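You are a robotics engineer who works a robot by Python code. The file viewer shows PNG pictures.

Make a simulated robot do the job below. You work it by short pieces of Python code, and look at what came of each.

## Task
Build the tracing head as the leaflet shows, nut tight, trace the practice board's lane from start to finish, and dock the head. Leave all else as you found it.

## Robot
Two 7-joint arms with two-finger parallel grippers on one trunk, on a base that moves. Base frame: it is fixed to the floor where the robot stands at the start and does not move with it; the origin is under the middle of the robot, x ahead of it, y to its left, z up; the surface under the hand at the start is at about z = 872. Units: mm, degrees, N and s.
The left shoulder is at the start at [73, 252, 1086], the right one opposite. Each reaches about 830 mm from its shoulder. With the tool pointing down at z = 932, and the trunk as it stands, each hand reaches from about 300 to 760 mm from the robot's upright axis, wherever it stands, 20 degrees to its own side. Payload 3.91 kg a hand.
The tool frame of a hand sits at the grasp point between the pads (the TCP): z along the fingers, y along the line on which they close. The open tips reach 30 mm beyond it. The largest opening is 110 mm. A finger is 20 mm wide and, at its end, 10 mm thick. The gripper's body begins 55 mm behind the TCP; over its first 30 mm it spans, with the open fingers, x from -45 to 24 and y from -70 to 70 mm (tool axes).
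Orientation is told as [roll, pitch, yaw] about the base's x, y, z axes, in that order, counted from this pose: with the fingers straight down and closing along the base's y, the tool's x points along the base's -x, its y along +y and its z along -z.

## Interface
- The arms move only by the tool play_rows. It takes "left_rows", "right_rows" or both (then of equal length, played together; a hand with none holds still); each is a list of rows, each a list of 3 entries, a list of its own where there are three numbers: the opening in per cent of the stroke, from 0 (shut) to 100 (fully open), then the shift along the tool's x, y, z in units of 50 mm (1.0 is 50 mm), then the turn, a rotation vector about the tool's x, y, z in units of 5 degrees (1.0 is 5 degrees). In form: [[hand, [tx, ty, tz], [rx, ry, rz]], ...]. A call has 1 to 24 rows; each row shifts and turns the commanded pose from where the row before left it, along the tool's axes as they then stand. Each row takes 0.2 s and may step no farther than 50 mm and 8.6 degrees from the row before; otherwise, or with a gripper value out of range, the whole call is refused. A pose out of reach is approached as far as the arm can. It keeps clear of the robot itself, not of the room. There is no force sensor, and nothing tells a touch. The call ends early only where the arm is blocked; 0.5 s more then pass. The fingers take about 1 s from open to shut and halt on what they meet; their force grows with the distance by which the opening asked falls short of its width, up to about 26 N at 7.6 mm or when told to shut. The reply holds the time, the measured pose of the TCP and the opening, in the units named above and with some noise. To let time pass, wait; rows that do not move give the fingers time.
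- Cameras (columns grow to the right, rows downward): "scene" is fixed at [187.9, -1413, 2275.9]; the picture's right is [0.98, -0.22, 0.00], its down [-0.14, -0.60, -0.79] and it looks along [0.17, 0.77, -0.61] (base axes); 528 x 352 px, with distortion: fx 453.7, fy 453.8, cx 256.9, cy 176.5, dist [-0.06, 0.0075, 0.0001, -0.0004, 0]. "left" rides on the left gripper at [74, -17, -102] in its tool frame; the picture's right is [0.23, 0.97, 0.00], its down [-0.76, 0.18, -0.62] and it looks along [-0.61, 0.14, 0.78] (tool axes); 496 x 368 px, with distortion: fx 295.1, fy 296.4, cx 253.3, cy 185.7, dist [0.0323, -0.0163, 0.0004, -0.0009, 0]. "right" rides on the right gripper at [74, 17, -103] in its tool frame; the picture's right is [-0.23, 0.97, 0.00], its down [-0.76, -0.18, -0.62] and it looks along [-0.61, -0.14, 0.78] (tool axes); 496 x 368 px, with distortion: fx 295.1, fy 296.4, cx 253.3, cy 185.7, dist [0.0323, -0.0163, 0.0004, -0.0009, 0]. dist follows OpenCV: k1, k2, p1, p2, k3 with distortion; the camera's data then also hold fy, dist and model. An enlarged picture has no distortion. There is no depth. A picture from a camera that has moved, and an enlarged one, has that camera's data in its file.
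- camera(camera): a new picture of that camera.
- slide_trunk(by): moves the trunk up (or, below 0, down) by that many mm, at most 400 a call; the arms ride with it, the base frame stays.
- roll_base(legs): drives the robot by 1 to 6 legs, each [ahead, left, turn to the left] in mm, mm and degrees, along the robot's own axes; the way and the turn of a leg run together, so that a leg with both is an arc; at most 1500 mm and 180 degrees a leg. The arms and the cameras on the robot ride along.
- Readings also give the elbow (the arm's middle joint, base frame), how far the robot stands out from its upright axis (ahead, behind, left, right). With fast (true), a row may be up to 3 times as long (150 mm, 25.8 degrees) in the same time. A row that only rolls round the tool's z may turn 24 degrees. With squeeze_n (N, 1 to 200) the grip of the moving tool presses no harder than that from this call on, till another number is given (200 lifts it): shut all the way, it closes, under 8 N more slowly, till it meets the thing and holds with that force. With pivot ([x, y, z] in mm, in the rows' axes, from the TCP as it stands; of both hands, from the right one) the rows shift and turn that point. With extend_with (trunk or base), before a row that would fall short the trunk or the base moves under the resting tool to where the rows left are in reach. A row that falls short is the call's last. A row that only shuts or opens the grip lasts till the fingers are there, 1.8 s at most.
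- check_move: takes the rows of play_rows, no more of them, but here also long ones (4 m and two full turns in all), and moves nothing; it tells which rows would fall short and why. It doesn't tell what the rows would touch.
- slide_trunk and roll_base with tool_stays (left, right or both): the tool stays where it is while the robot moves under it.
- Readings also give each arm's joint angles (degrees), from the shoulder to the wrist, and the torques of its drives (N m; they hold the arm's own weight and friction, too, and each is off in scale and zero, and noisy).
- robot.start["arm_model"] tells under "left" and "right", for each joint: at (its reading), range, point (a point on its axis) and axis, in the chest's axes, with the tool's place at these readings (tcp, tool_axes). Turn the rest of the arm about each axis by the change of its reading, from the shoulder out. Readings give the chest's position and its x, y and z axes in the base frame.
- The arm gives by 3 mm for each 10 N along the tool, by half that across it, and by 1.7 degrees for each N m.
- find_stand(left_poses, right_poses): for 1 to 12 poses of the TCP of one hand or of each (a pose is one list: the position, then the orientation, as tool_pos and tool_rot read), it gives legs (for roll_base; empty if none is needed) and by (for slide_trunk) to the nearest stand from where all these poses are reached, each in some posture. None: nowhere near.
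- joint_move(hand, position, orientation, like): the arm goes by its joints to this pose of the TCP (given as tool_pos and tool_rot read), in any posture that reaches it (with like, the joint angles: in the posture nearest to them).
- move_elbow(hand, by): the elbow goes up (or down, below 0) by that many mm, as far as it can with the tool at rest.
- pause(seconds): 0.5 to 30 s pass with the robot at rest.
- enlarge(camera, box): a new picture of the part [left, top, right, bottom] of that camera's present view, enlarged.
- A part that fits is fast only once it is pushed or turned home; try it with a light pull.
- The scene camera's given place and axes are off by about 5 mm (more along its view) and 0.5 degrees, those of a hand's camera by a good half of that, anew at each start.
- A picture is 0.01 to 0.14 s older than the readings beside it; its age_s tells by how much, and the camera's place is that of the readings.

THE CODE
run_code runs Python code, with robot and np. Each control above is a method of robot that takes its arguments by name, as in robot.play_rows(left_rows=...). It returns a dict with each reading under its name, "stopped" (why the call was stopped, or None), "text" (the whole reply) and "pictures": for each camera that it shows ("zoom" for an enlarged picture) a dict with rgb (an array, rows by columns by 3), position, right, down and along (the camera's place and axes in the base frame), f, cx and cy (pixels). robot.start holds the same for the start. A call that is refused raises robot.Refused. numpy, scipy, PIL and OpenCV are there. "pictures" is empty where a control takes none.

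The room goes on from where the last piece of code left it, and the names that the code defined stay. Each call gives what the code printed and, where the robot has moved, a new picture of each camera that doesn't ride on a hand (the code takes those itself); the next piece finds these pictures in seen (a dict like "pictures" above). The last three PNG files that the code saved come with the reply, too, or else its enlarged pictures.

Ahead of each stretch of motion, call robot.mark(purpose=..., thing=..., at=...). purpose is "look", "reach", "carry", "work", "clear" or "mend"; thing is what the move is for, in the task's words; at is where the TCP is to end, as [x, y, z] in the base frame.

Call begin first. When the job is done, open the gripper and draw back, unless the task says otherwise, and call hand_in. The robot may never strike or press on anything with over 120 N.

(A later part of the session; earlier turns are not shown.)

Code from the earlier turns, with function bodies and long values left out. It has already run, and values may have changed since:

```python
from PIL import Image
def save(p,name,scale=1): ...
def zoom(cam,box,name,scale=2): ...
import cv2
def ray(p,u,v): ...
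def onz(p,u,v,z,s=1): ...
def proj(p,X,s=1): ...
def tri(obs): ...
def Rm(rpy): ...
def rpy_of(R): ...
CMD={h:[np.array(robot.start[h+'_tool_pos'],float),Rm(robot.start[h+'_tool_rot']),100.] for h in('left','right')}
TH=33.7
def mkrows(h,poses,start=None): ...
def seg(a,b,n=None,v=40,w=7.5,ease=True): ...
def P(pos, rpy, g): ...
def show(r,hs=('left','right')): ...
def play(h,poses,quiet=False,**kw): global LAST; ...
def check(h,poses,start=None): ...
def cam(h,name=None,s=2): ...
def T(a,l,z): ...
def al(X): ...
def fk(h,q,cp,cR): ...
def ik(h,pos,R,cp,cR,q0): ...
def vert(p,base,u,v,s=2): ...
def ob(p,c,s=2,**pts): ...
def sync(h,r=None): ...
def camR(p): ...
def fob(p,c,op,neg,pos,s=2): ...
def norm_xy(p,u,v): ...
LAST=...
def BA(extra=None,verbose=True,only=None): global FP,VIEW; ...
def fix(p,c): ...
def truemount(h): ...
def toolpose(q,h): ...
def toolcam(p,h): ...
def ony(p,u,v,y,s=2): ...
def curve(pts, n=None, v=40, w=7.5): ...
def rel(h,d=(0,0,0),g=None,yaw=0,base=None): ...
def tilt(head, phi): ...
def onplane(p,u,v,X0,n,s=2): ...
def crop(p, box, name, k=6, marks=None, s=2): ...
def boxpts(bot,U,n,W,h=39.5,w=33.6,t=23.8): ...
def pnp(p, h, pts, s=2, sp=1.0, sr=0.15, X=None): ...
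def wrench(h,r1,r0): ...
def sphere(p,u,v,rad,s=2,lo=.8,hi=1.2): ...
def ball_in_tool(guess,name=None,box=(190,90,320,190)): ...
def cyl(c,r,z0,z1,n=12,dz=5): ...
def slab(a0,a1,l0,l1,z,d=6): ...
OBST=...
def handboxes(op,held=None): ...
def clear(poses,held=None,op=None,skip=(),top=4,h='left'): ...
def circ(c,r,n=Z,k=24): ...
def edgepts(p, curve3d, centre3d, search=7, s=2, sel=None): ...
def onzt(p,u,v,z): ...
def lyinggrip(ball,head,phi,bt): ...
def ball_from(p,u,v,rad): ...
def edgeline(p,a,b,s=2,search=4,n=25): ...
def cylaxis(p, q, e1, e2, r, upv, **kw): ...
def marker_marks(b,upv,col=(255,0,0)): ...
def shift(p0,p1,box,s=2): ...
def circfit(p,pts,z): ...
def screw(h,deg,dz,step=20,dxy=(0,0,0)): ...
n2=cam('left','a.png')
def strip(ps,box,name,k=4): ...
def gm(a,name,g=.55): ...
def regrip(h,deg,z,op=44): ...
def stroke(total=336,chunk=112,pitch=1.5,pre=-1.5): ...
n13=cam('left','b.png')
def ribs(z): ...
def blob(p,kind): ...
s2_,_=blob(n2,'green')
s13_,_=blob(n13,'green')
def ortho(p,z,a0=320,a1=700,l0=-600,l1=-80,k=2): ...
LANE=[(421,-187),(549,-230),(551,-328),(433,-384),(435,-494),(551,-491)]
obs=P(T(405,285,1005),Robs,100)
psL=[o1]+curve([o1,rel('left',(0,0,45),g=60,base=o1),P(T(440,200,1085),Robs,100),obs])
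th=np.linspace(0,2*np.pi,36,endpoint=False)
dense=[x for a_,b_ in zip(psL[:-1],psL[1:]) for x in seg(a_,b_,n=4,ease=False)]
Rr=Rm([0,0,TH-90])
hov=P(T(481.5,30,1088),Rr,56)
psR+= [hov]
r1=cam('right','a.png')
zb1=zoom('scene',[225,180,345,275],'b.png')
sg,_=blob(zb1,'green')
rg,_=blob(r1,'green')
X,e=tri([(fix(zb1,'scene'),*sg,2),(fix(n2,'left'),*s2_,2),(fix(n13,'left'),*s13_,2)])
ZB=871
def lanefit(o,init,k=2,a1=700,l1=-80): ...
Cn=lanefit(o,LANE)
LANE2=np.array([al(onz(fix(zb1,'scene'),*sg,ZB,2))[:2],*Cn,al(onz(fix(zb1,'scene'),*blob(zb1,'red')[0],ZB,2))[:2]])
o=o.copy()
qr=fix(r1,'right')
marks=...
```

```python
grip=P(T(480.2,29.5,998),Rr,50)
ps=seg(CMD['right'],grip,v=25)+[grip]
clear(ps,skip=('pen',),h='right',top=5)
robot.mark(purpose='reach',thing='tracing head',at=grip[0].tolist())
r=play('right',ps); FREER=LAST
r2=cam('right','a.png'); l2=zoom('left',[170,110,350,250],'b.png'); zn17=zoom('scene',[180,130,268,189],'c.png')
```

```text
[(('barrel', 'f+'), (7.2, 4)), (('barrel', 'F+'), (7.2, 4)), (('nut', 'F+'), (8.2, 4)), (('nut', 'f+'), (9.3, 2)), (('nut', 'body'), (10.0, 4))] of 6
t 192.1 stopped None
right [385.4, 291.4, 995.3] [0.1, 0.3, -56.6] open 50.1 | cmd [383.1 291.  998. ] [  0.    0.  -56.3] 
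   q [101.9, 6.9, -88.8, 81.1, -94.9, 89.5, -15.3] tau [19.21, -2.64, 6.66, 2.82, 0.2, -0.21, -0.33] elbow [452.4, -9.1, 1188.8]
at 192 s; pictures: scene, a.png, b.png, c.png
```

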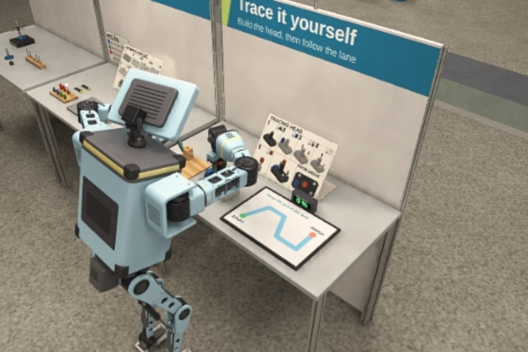

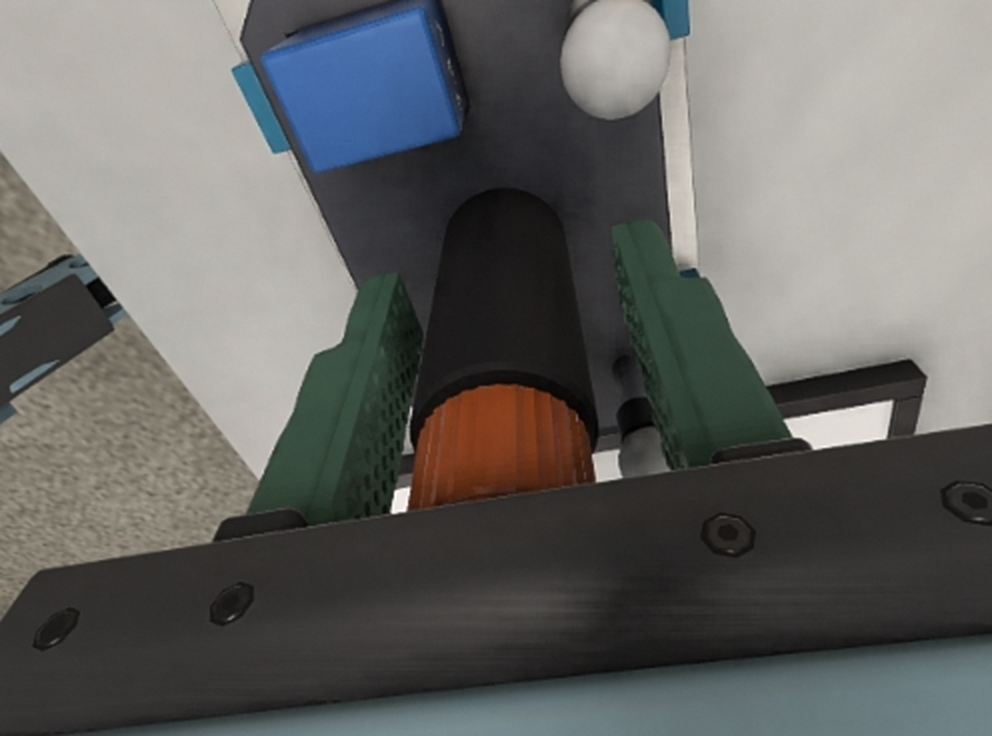

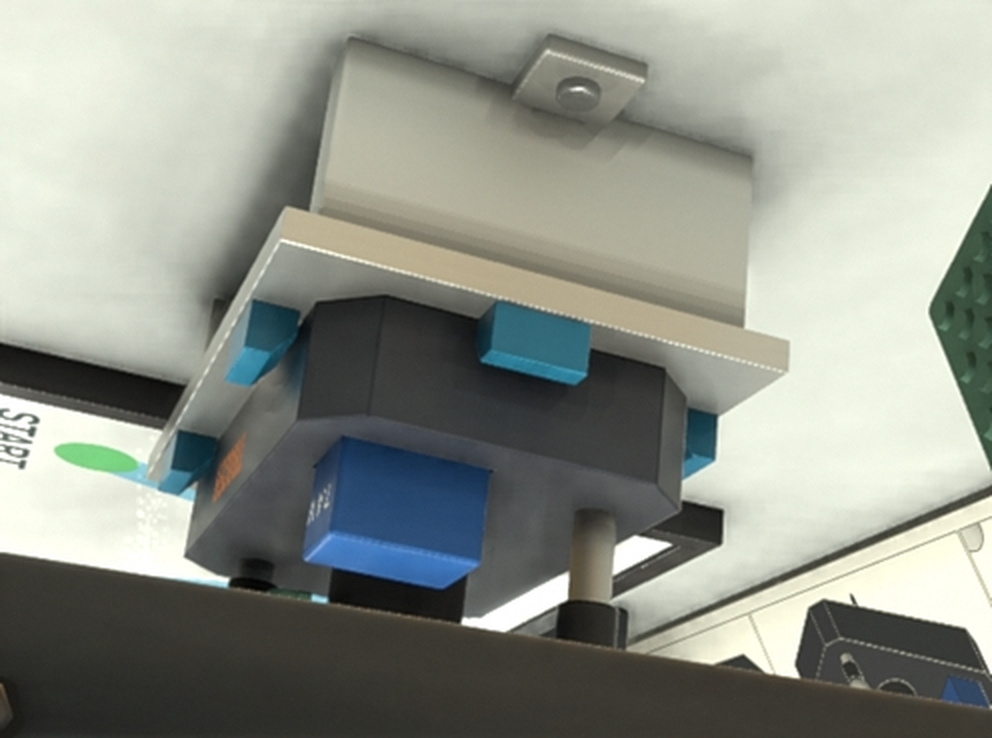

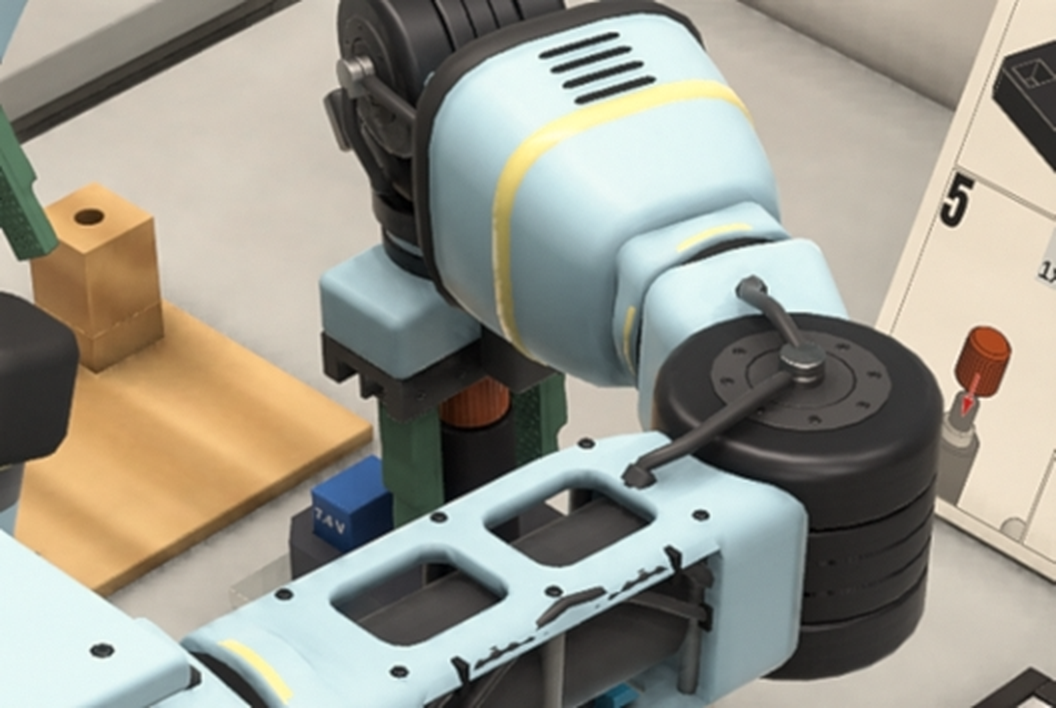

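```python
g1_=rel('right',T(-1.6,-0.4,0),g=42)
robot.mark(purpose='reach',thing='tracing head',at=g1_[0].tolist())
r=play('right',[g1_,[g1_[0],g1_[1],0.]],squeeze_n=26); GR=LAST; GRIP=[x.copy() if hasattr(x,'copy') else x for x in CMD['right']]
print(wrench('right',LAST,FREER))
r3=cam('right','a.png'); l3=zoom('left',[170,110,350,250],'b.png')
print([np.round(2*shift(l2,l3,b),2).tolist() for b in ([290,420,500,570],[500,20,660,130],[560,480,640,590])])
```

```text
t 193.1 stopped None
right [382.0, 290.8, 996.7] [0.0, 0.3, -56.6] open 33.7 | cmd [382.  289.8 998. ] [  0.    0.  -56.3] 
   q [102.0, 7.1, -88.8, 81.5, -94.8, 89.6, -15.0] tau [19.01, -2.12, 7.04, 3.02, 0.13, -0.46, -0.29] elbow [454.8, -10.4, 1189.3]
[0.7 1.  0. ]
[[-0.53, 0.2], [0.32, 0.09], [0.26, 0.03]]
at 193 s; pictures: scene, a.png, b.png
```

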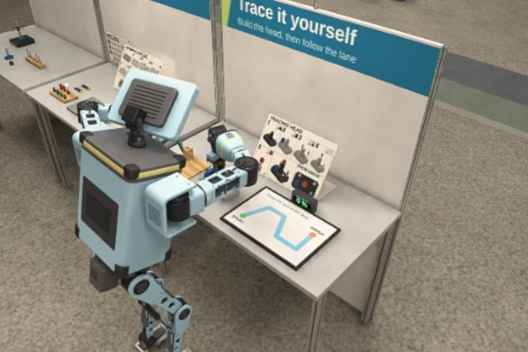

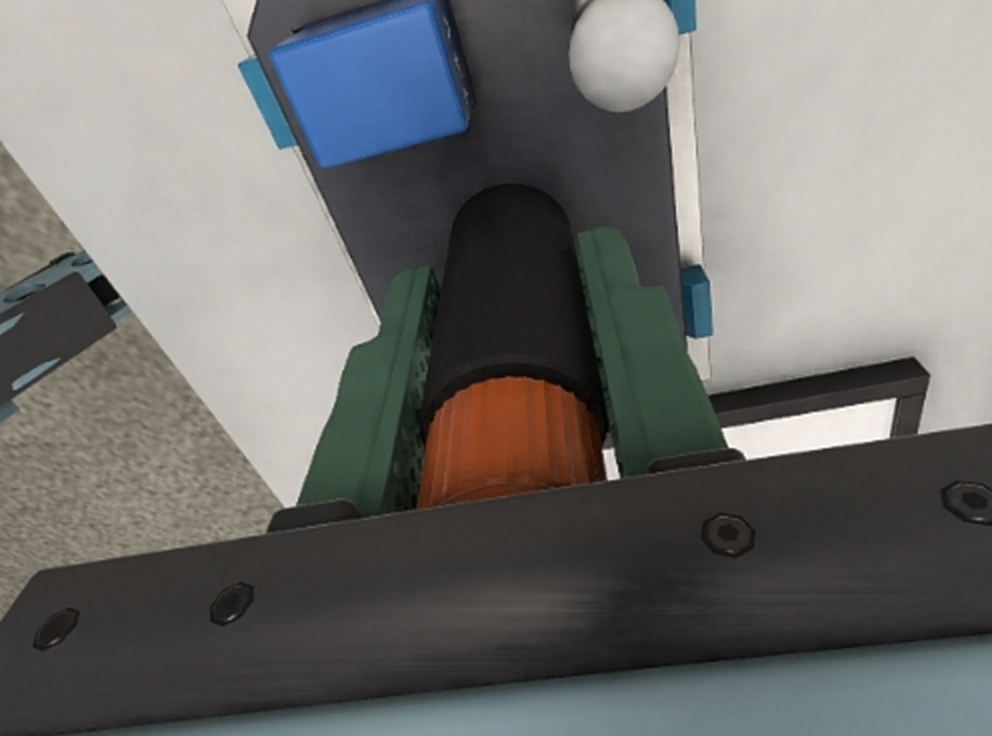

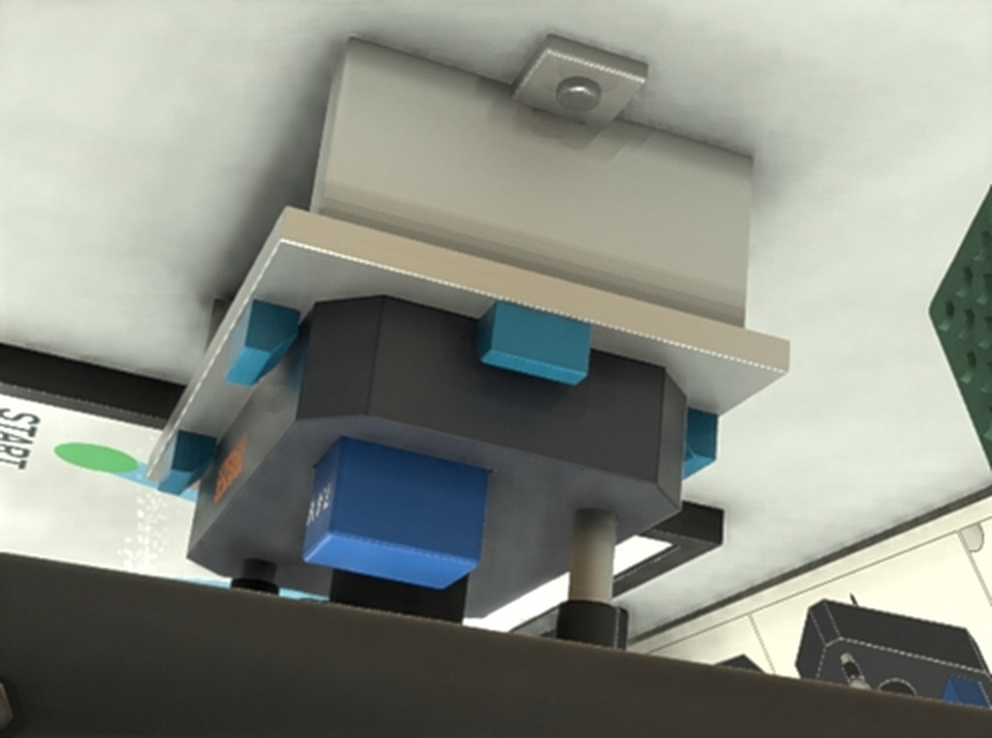

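```python
ps=[rel('right',(0,0,z)) for z in (2,5,9,15,24,36,50,63,73,78)]
robot.mark(purpose='carry',thing='tracing head',at=ps[-1][0].tolist())
r=play('right',ps); HELD=LAST
print(wrench('right',LAST,GR))
r4=cam('right','a.png'); l4=zoom('left',[170,110,350,250],'b.png'); zn18=zoom('scene',[180,140,268,199],'c.png')
print([np.round(2*shift(r3,r4,b),2).tolist() for b in ([280,60,450,150],[575,20,660,100],[440,350,590,420])])
```

```text
t 195.4 stopped None
right [382.4, 290.5, 1075.6] [0.0, 0.2, -56.6] open 33.7 | cmd [ 382.   289.8 1076. ] [  0.    0.  -56.3] 
   q [108.7, 6.8, -84.0, 81.3, -89.1, 96.2, -14.8] tau [20.5, -2.15, 8.18, 1.7, 0.25, -0.23, -0.41] elbow [452.5, -8.7, 1232.6]
[-0.1 -1.1  3.8]
[[3.56, 0.4], [0.15, -0.33], [0.47, -0.38]]
at 195 s; pictures: scene, a.png, b.png, c.png
```

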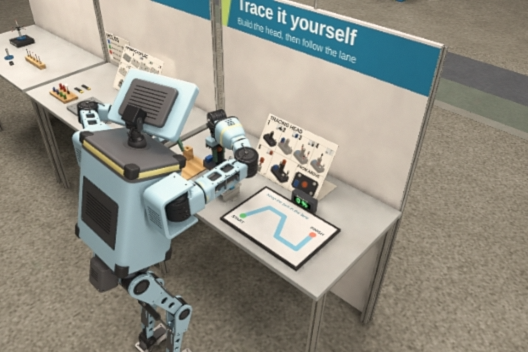

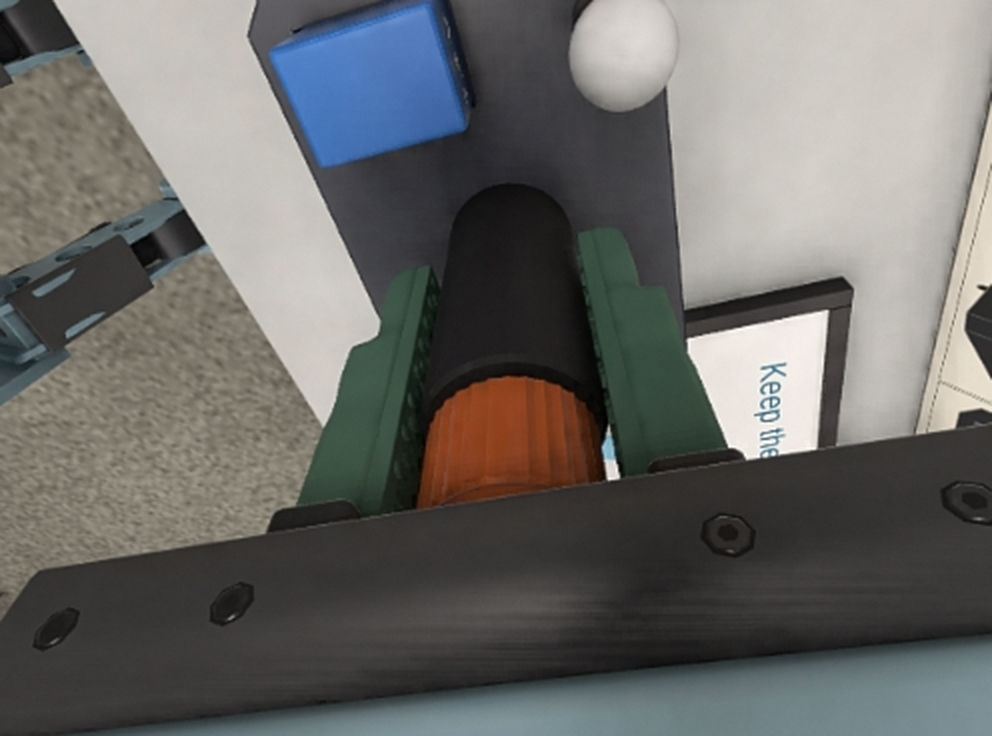

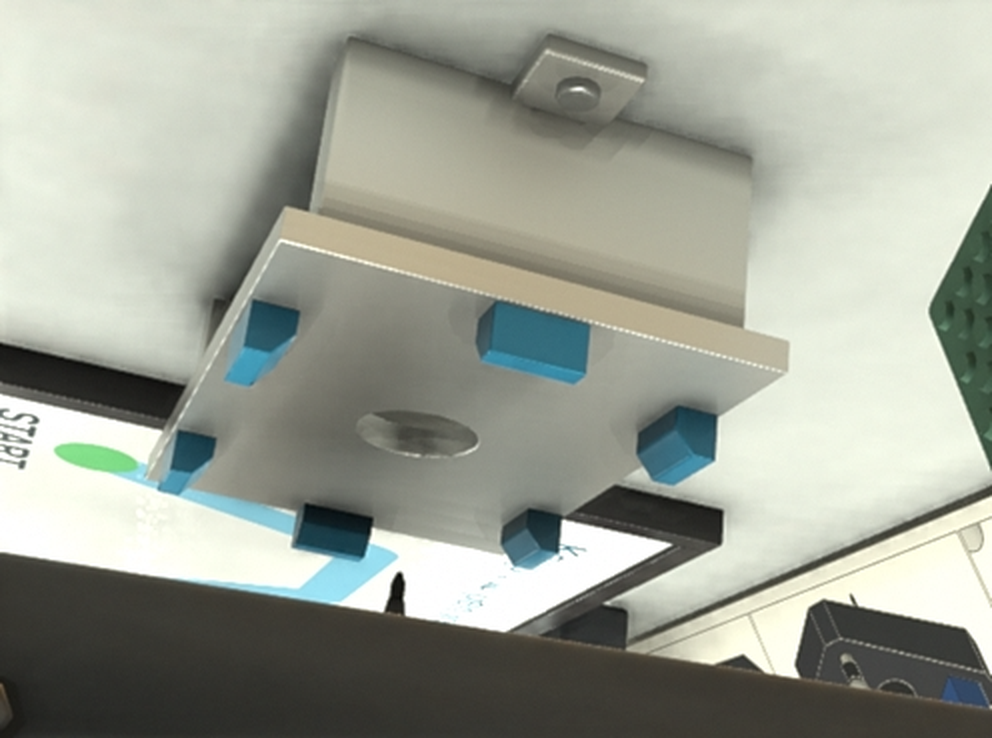

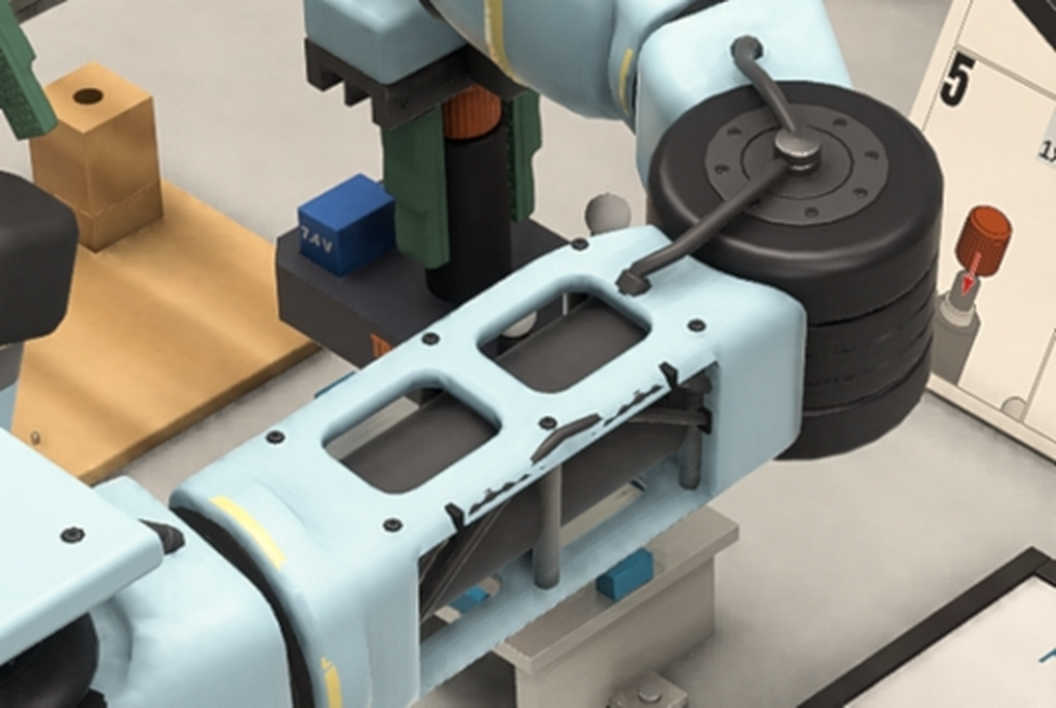

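```python
ql=fix(l4,'left')
def onl(p,u,v,l):
    o,d=ray(p,(u+.5)/2-.5,(v+.5)/2-.5); Lv=T(0,1,0); return o+d*(l-o@Lv)/(d@Lv)
print('cam',al(ql['position']))
print('hole',al(onz(ql,418,434,914,2)),al(onl(ql,418,434,30)), 'edges',al(onz(ql,356,426,914,2)),al(onz(ql,480,442,914,2)))
nib=onl(ql,399.5,572,30); print('nib',al(nib),'tcp',al(LAST['right_tool_pos']),'cmd',al(CMD['right'][0]))
sgl,_=blob(l4,'green'); print('start by left',al(onz(ql,*sgl,871,2)), 'proj',proj(ql,T(421,-188.7,871),2),sgl)
print('tri',al(tri([(ql,*sgl,2),(fix(zb1,'scene'),*sg,2)])[0]))
crop(l4,[330,380,520,640],'a.png',4)
```

```text
cam [ 370.3  393.3 1055.2]
hole [481.   29.8 914. ] [481.   30.  914.1] edges [465.6  24.8 914. ] [496.4  34.8 914. ]
nib [481.   30.  951.2] tcp [ 479.3   29.5 1075.6] cmd [ 478.6   29.1 1076. ]
start by left [ 420.9 -184.4  871. ] proj [[ 93.7 460.2]] [ 95.2 457. ]
tri [ 421.5 -188.1  870. ]
at 195 s; pictures: a.png
```

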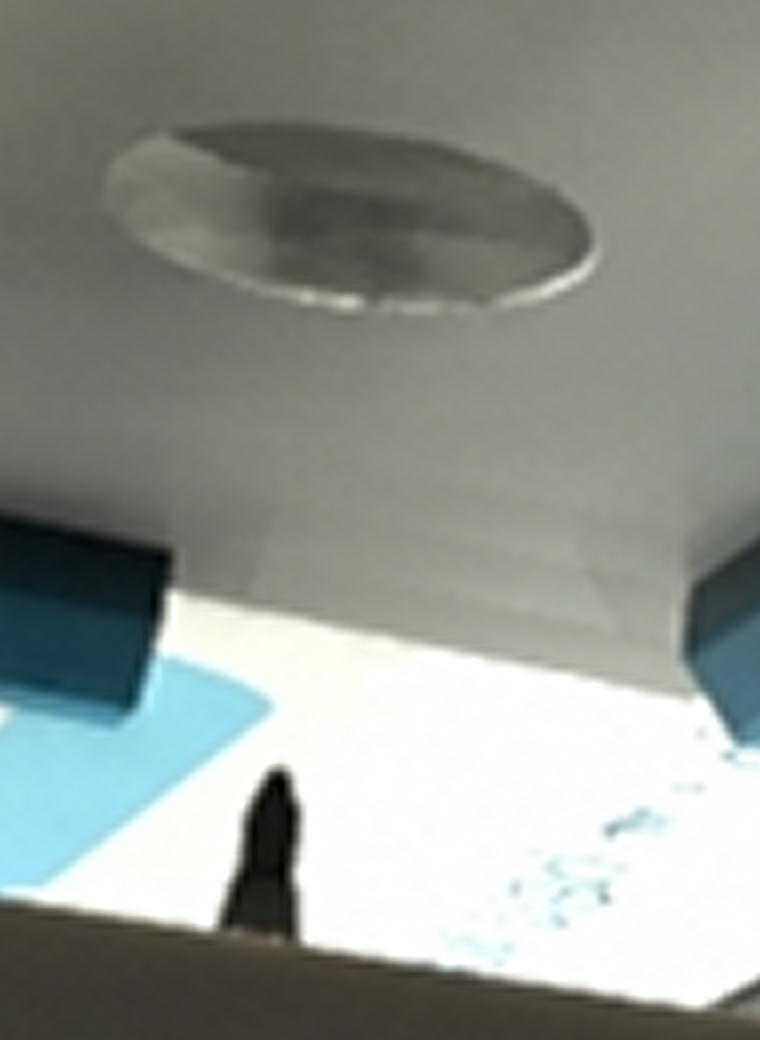

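```python
OFF=np.array([2.4,0.9,-124.8])
def NP(a,l,z): return P(T(a-OFF[0],l-OFF[1],z-OFF[2]),Rr,0)
UP=[x.copy() if hasattr(x,'copy') else x for x in CMD['right']]
end=NP(421,-188.5,879)
ps=curve([UP,NP(445,-140,958),NP(421,-188.5,945),end],v=28)+[end]
print(np.array([al(p[0])+OFF for p in ps]))
check('right',ps)
robot.mark(purpose='carry',thing='tracing head',at=end[0].tolist())
r=play('right',ps); AIR=LAST
r5=cam('right','a.png'); l5=zoom('left',[150,170,234,232],'b.png'); zb2=zoom('scene',[215,160,335,255],'c.png')
```

```text
[[ 478.1   16.6  951.7]
 [ 474.2   -1.3  952.3]
 [ 469.3  -22.8  952.7]
 [ 463.6  -47.   952.8]
 [ 457.2  -72.9  952.2]
 [ 450.2  -99.5  950.4]
 [ 442.7 -125.8  946.7]
 [ 435.1 -150.4  939.8]
 [ 428.2 -170.7  927.6]
 [ 423.4 -183.1  910.3]
 [ 421.4 -187.7  892.7]
 [ 421.  -188.5  879. ]
 [ 421.  -188.5  879. ]]
every row is in reach
t 198.3 stopped None
right [452.5, 73.5, 1003.2] [0.0, 0.3, -56.6] open 33.7 | cmd [ 453.3   74.7 1003.8] [  0.    0.  -56.3] 
   q [100.0, 46.4, -85.6, 117.1, -94.6, 91.4, -19.0] tau [17.28, -1.61, 8.07, 2.6, 0.28, -0.22, -0.39] elbow [501.3, -229.9, 1186.4]
at 198 s; pictures: scene, a.png, b.png, c.png
```

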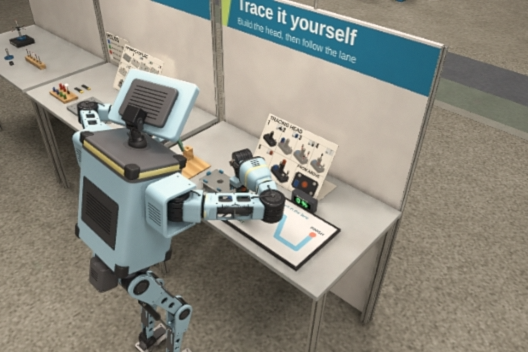

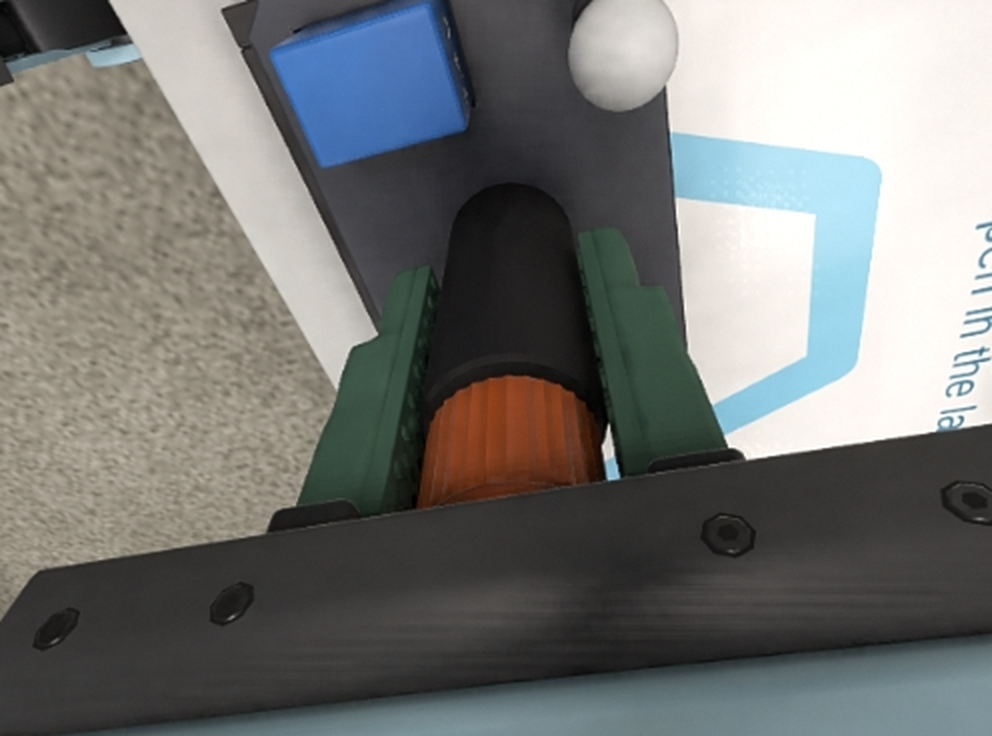

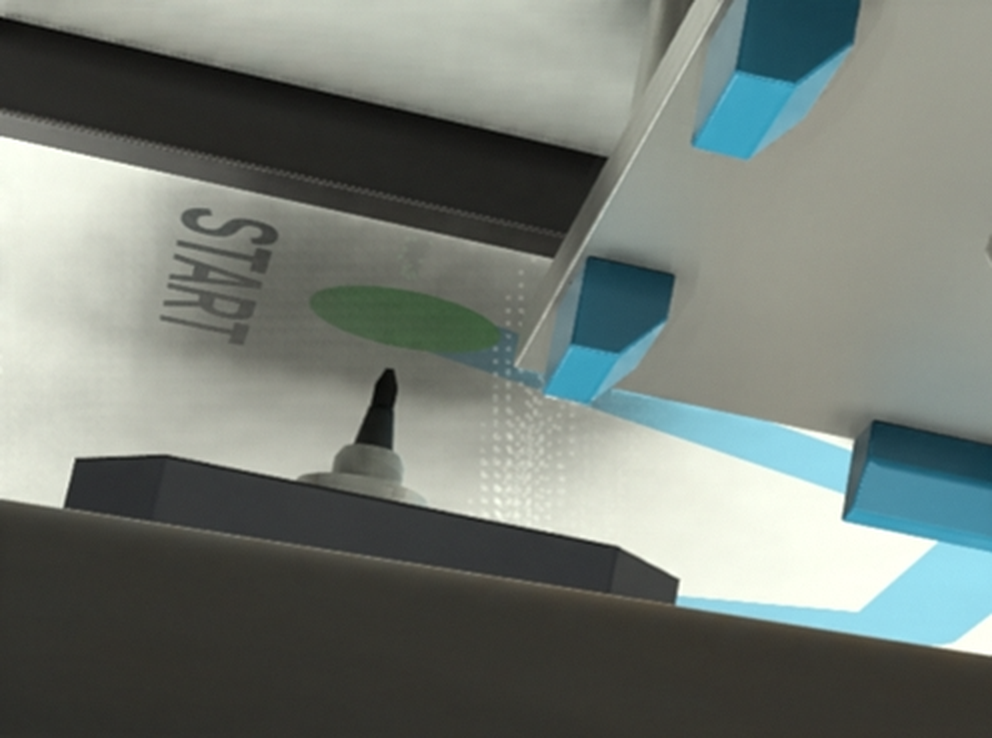

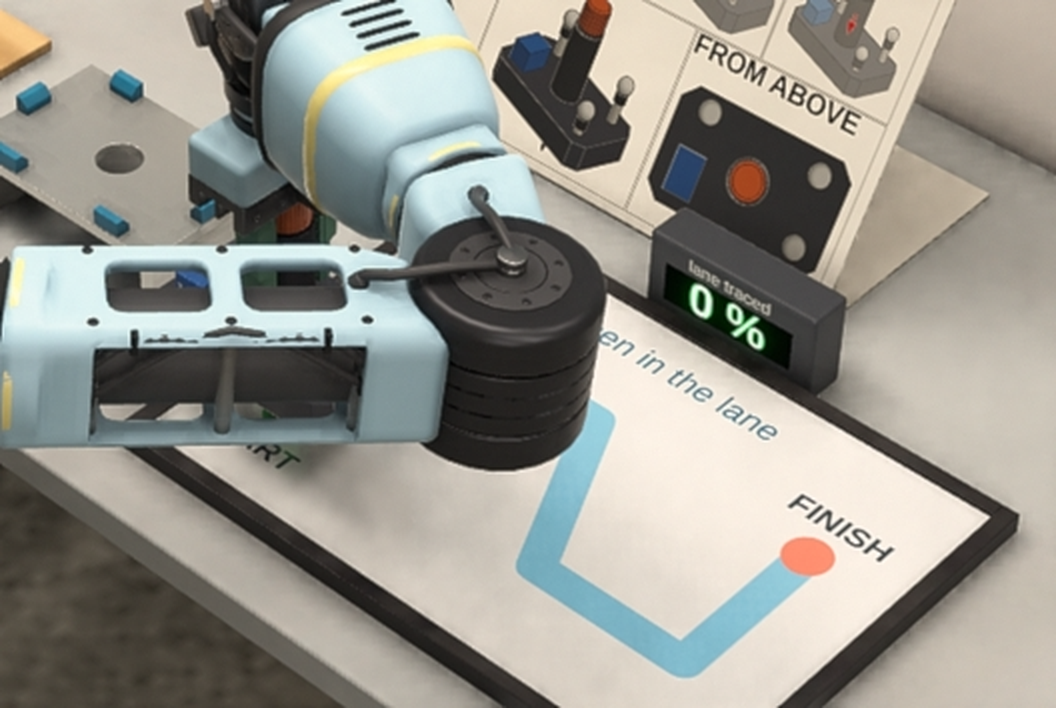

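```python
q5=fix(l5,'left')
d0=al(onl(q5,406,319,-188.5)); n0_=al(onl(q5,390,368,-189)); print(d0,n0_,n0_-d0)
gap=(n0_-d0)[2]
t1=rel('right',T(-(n0_-d0)[0],0,-(gap+1.2)))
ps=seg(CMD['right'],t1,n=4)
robot.mark(purpose='work',thing="practice board's lane",at=t1[0].tolist())
r=play('right',ps); print(wrench('right',LAST,AIR))
l6=zoom('left',[150,170,234,232],'b.png'); zb3=zoom('scene',[215,160,335,255],'c.png'); r6=cam('right')
print([np.round(2*shift(r5,r6,b),2).tolist() for b in ([300,60,450,150],[585,20,660,100],[440,350,590,420])])
```

```text
[ 422.  -188.5  869.8] [ 421.1 -189.   878.7] [-0.8 -0.5  8.9]
t 199.3 stopped None
right [455.3, 75.2, 994.5] [0.1, 0.3, -56.6] open 33.7 | cmd [454.   75.1 993.7] [  0.    0.  -56.3] 
   q [99.0, 46.4, -86.0, 116.6, -95.7, 90.5, -19.5] tau [14.22, -1.78, 6.62, 2.31, 0.1, -0.3, -0.32] elbow [503.7, -231.9, 1182.0]
[ 0.9  0.4 -6.3]
[[-0.49, -0.21], [0.66, -1.7], [-0.1, -0.21]]
at 199 s; pictures: scene, b.png, c.png
```

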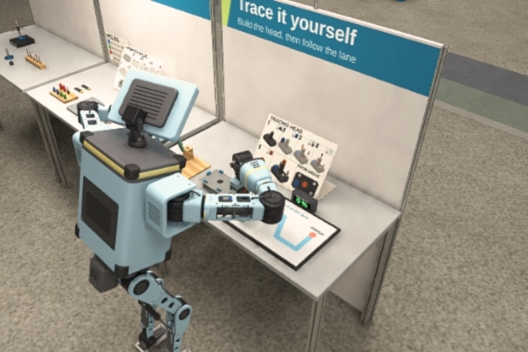

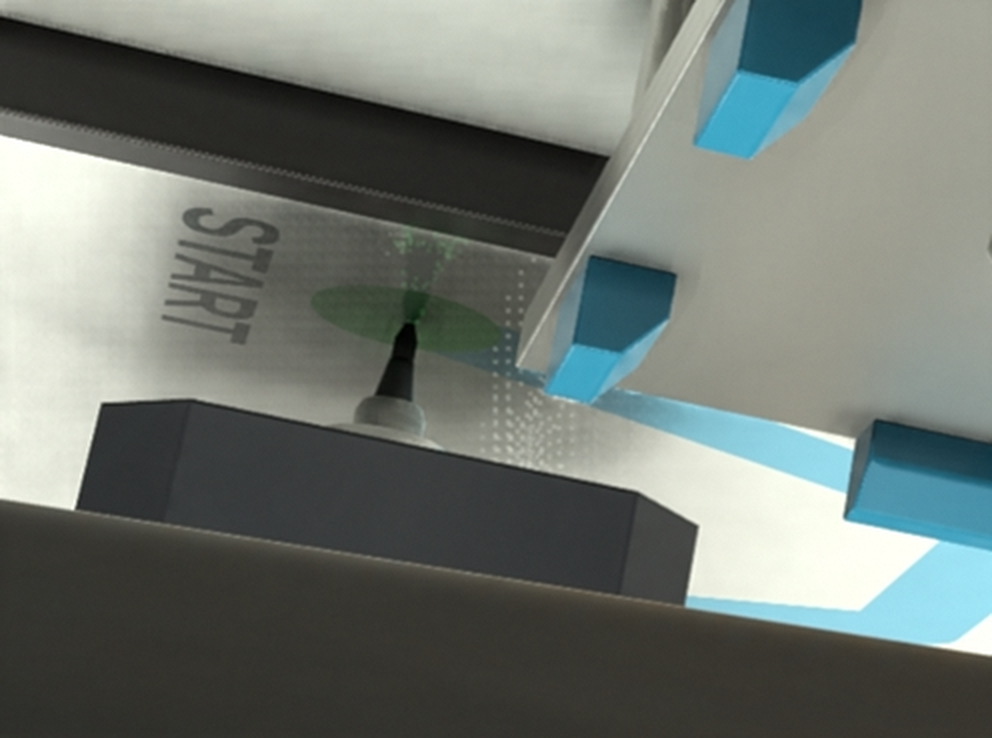

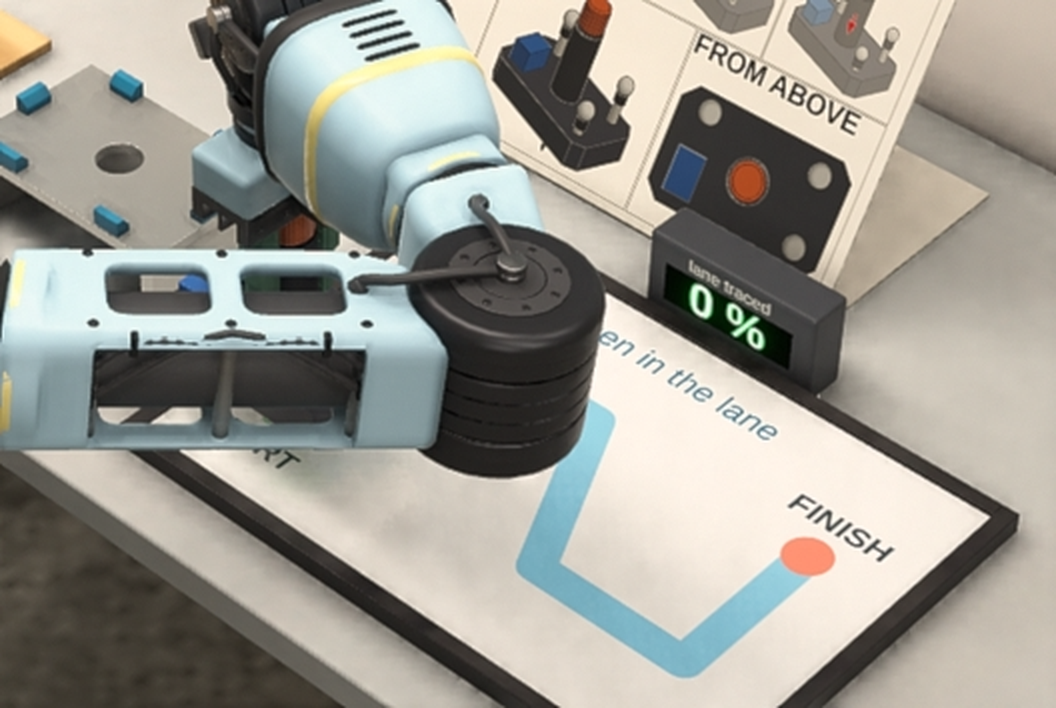

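```python
ZT=993.9
def LP(i,z=None): return P(T(LANE2[i][0]-OFF[0],LANE2[i][1]-OFF[1],z or ZT),Rr,0)
ps=seg(CMD['right'],LP(1),v=14)
print(len(ps))
robot.mark(purpose='work',thing="practice board's lane",at=ps[-1][0].tolist())
r=play('right',ps); print(al(r['right_tool_pos']))
l7=zoom('left',[190,180,274,242],'b.png'); zb4=zoom('scene',[215,160,335,255],'c.png'); r7=cam('right','a.png')
print([np.round(2*shift(r5,r7,b),2).tolist() for b in ([300,60,450,150],[585,20,660,100],[440,350,590,420])])
```

```text
13
t 202.3 stopped None
right [587.2, 106.7, 993.1] [-0.2, 0.4, -56.4] open 33.7 | cmd [585.5 105.8 993.9] [  0.    0.  -56.3] 
   q [100.6, 39.7, -85.7, 85.5, -94.4, 89.8, -43.9] tau [17.81, -1.78, 6.84, 2.37, -0.1, -0.34, -0.42] elbow [505.8, -192.9, 1188.4]
[ 547.7 -237.   993.1]
[[-0.65, -0.6], [-9.1, 6.43], [-0.87, -0.14]]
at 202 s; pictures: scene, b.png, c.png, a.png
```

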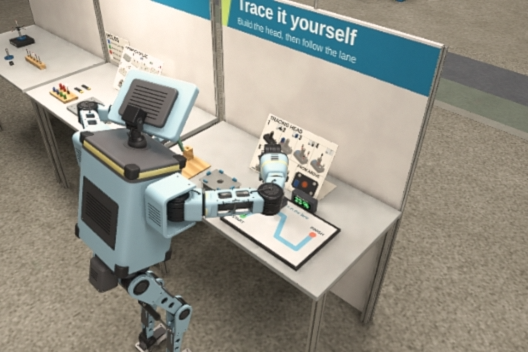

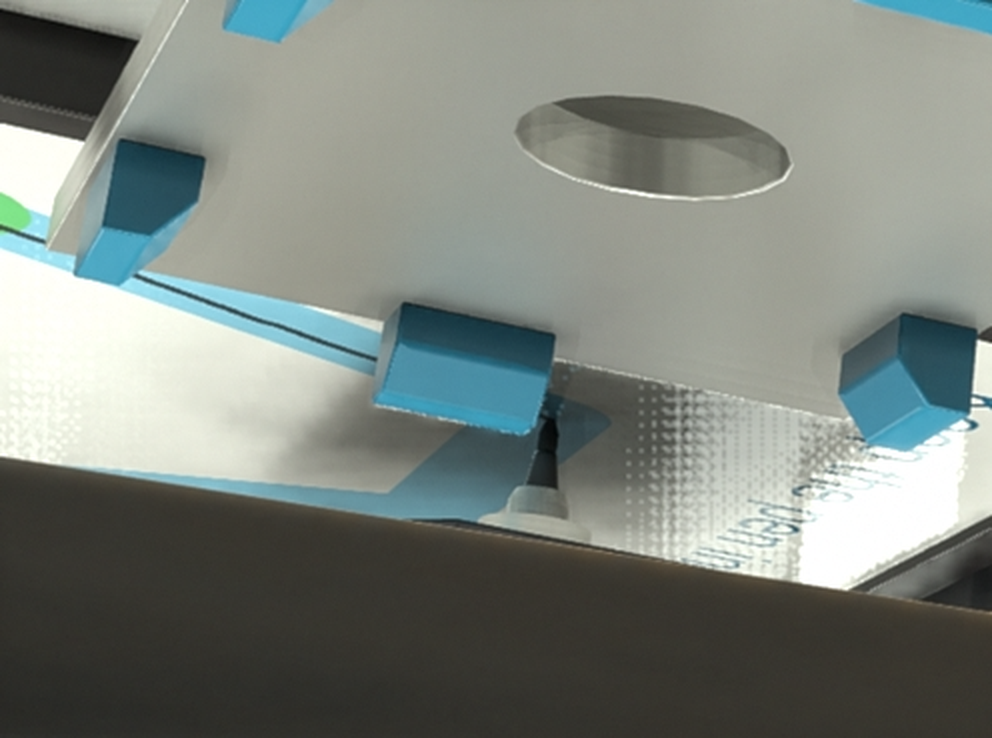

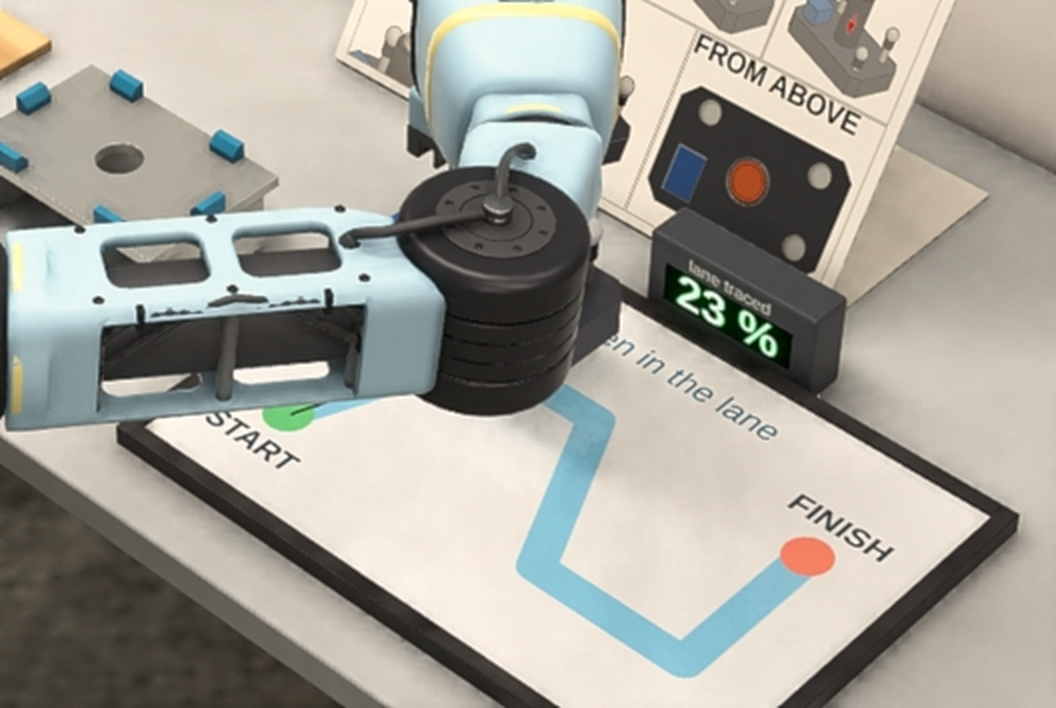

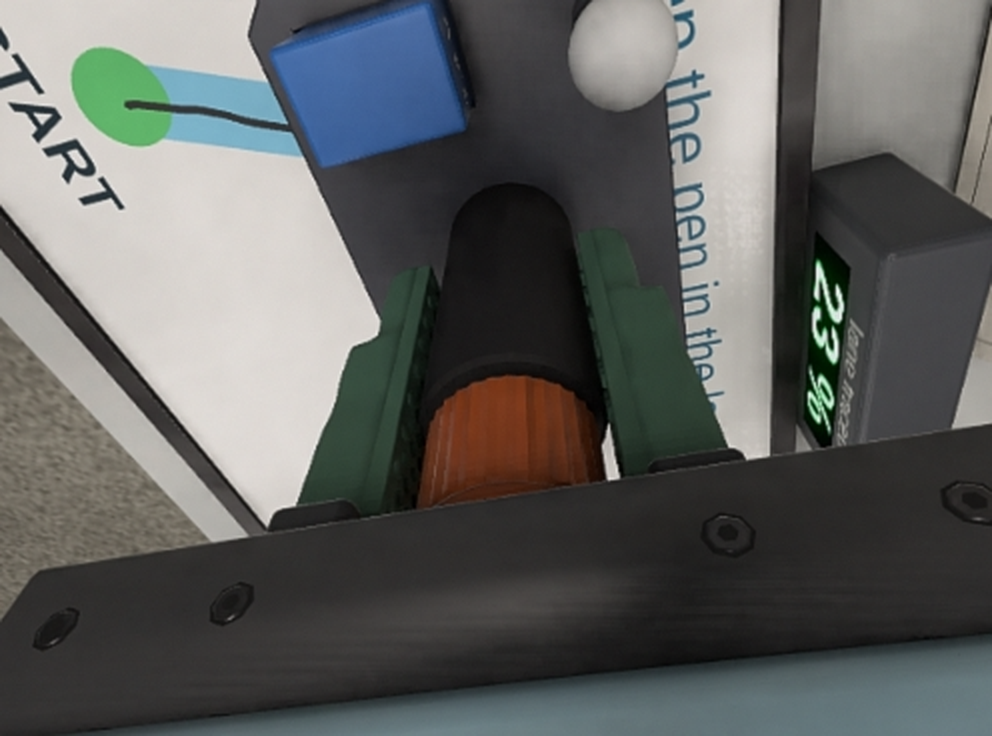

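```python
ps=seg(CMD['right'],LP(2),v=14)+seg(LP(2),LP(3),v=14)
print(len(ps))
robot.mark(purpose='work',thing="practice board's lane",at=ps[-1][0].tolist())
r=play('right',ps); print(al(r['right_tool_pos']))
zb5=zoom('scene',[225,170,345,265],'c.png'); r8=cam('right','a.png')
print([np.round(2*shift(r5,r8,b),2).tolist() for b in ([300,60,450,150],[440,350,590,420])])
```

```text
21
t 206.9 stopped None
right [573.0, -80.7, 994.5] [0.4, 0.4, -56.5] open 33.7 | cmd [571.  -82.8 993.9] [  0.    0.  -56.3] 
   q [97.4, 71.4, -84.5, 110.1, -93.9, 87.3, -50.8] tau [11.33, 0.94, 5.82, 3.08, 0.43, 0.48, -0.39] elbow [452.1, -369.0, 1193.8]
[ 431.9 -385.1  994.5]
[[-0.15, -1.24], [0.3, 0.13]]
at 207 s; pictures: scene, c.png, a.png
```

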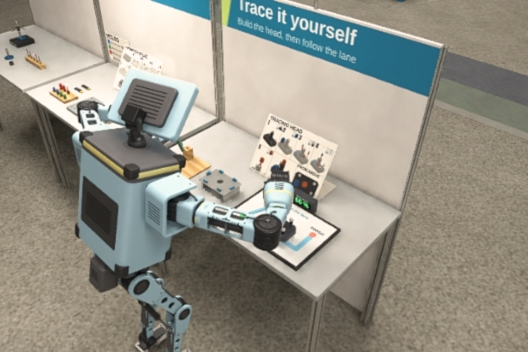

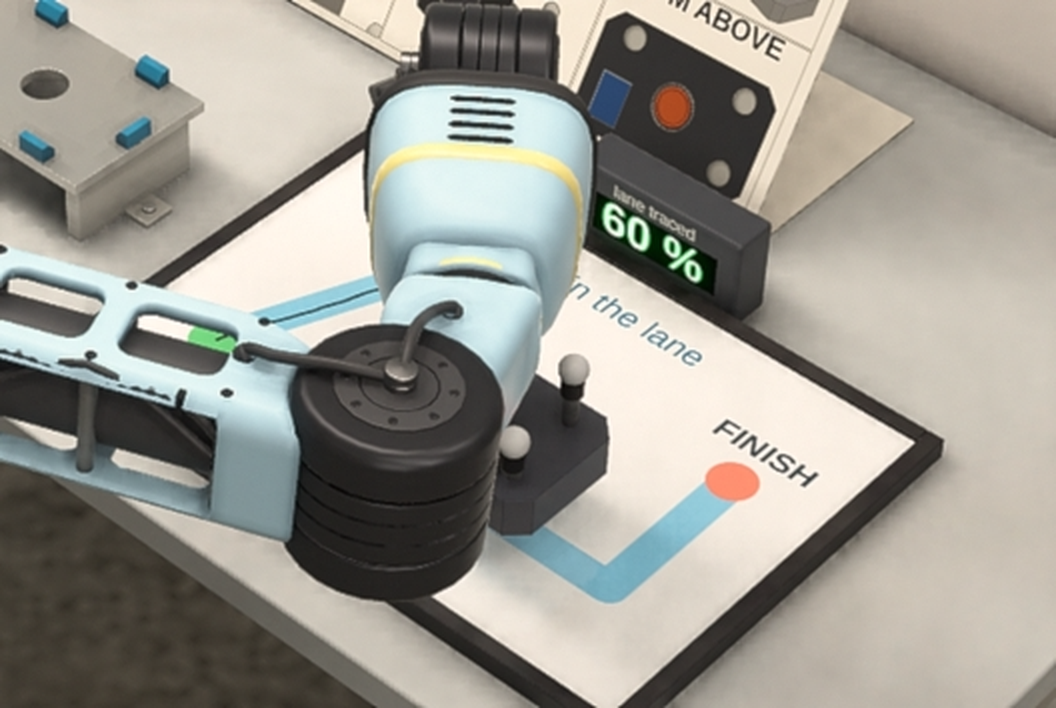

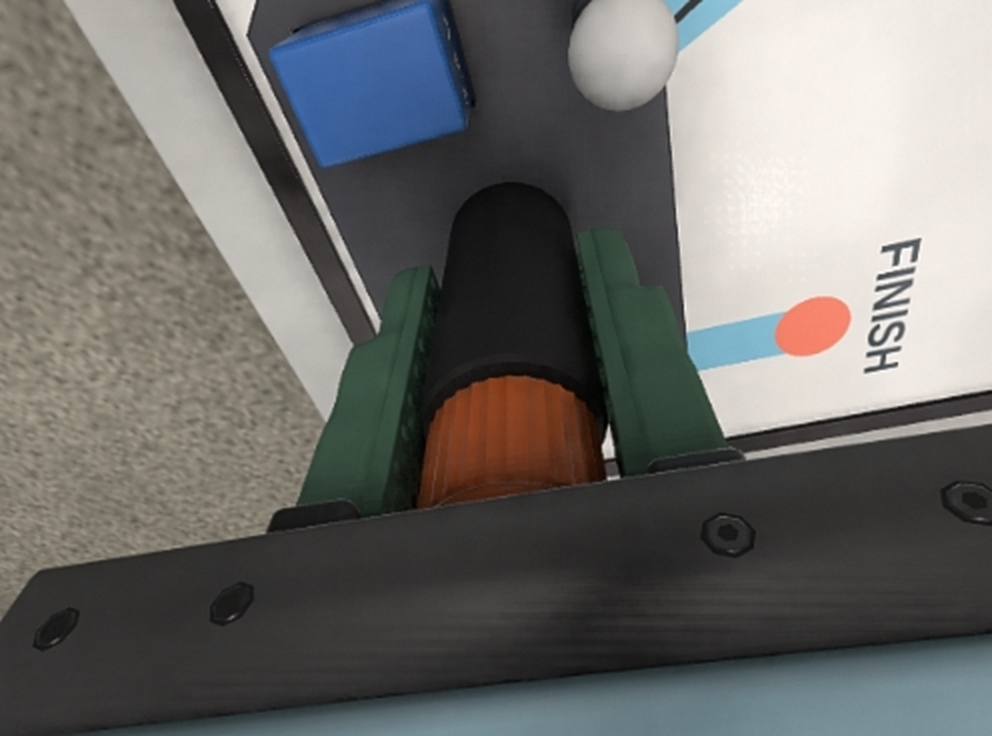

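```python
fin=rel('right',T(1.0,0,0),base=LP(5))
ps=seg(CMD['right'],LP(4),v=14)+seg(LP(4),fin,v=14)
print(len(ps))
robot.mark(purpose='work',thing="practice board's lane",at=ps[-1][0].tolist())
r=play('right',ps); print(al(r['right_tool_pos']))
zb6=zoom('scene',[225,170,345,265],'c.png'); r9=cam('right','a.png')
print([np.round(2*shift(r5,r9,b),2).tolist() for b in ([300,60,450,150],[440,350,590,420])])
```

```text
21
t 211.5 stopped None
right [732.0, -106.9, 993.4] [-0.4, 0.3, -56.5] open 33.7 | cmd [ 730.4 -105.8  993.9] [  0.    0.  -56.3] 
   q [100.7, 57.6, -85.0, 66.5, -92.6, 88.6, -80.6] tau [16.6, -0.83, 5.82, 2.68, 0.05, -0.9, -0.31] elbow [485.5, -292.2, 1193.0]
[ 549.7 -495.1  993.4]
[[-1.19, -1.45], [-0.93, 0.64]]
at 212 s; pictures: scene, c.png, a.png
```

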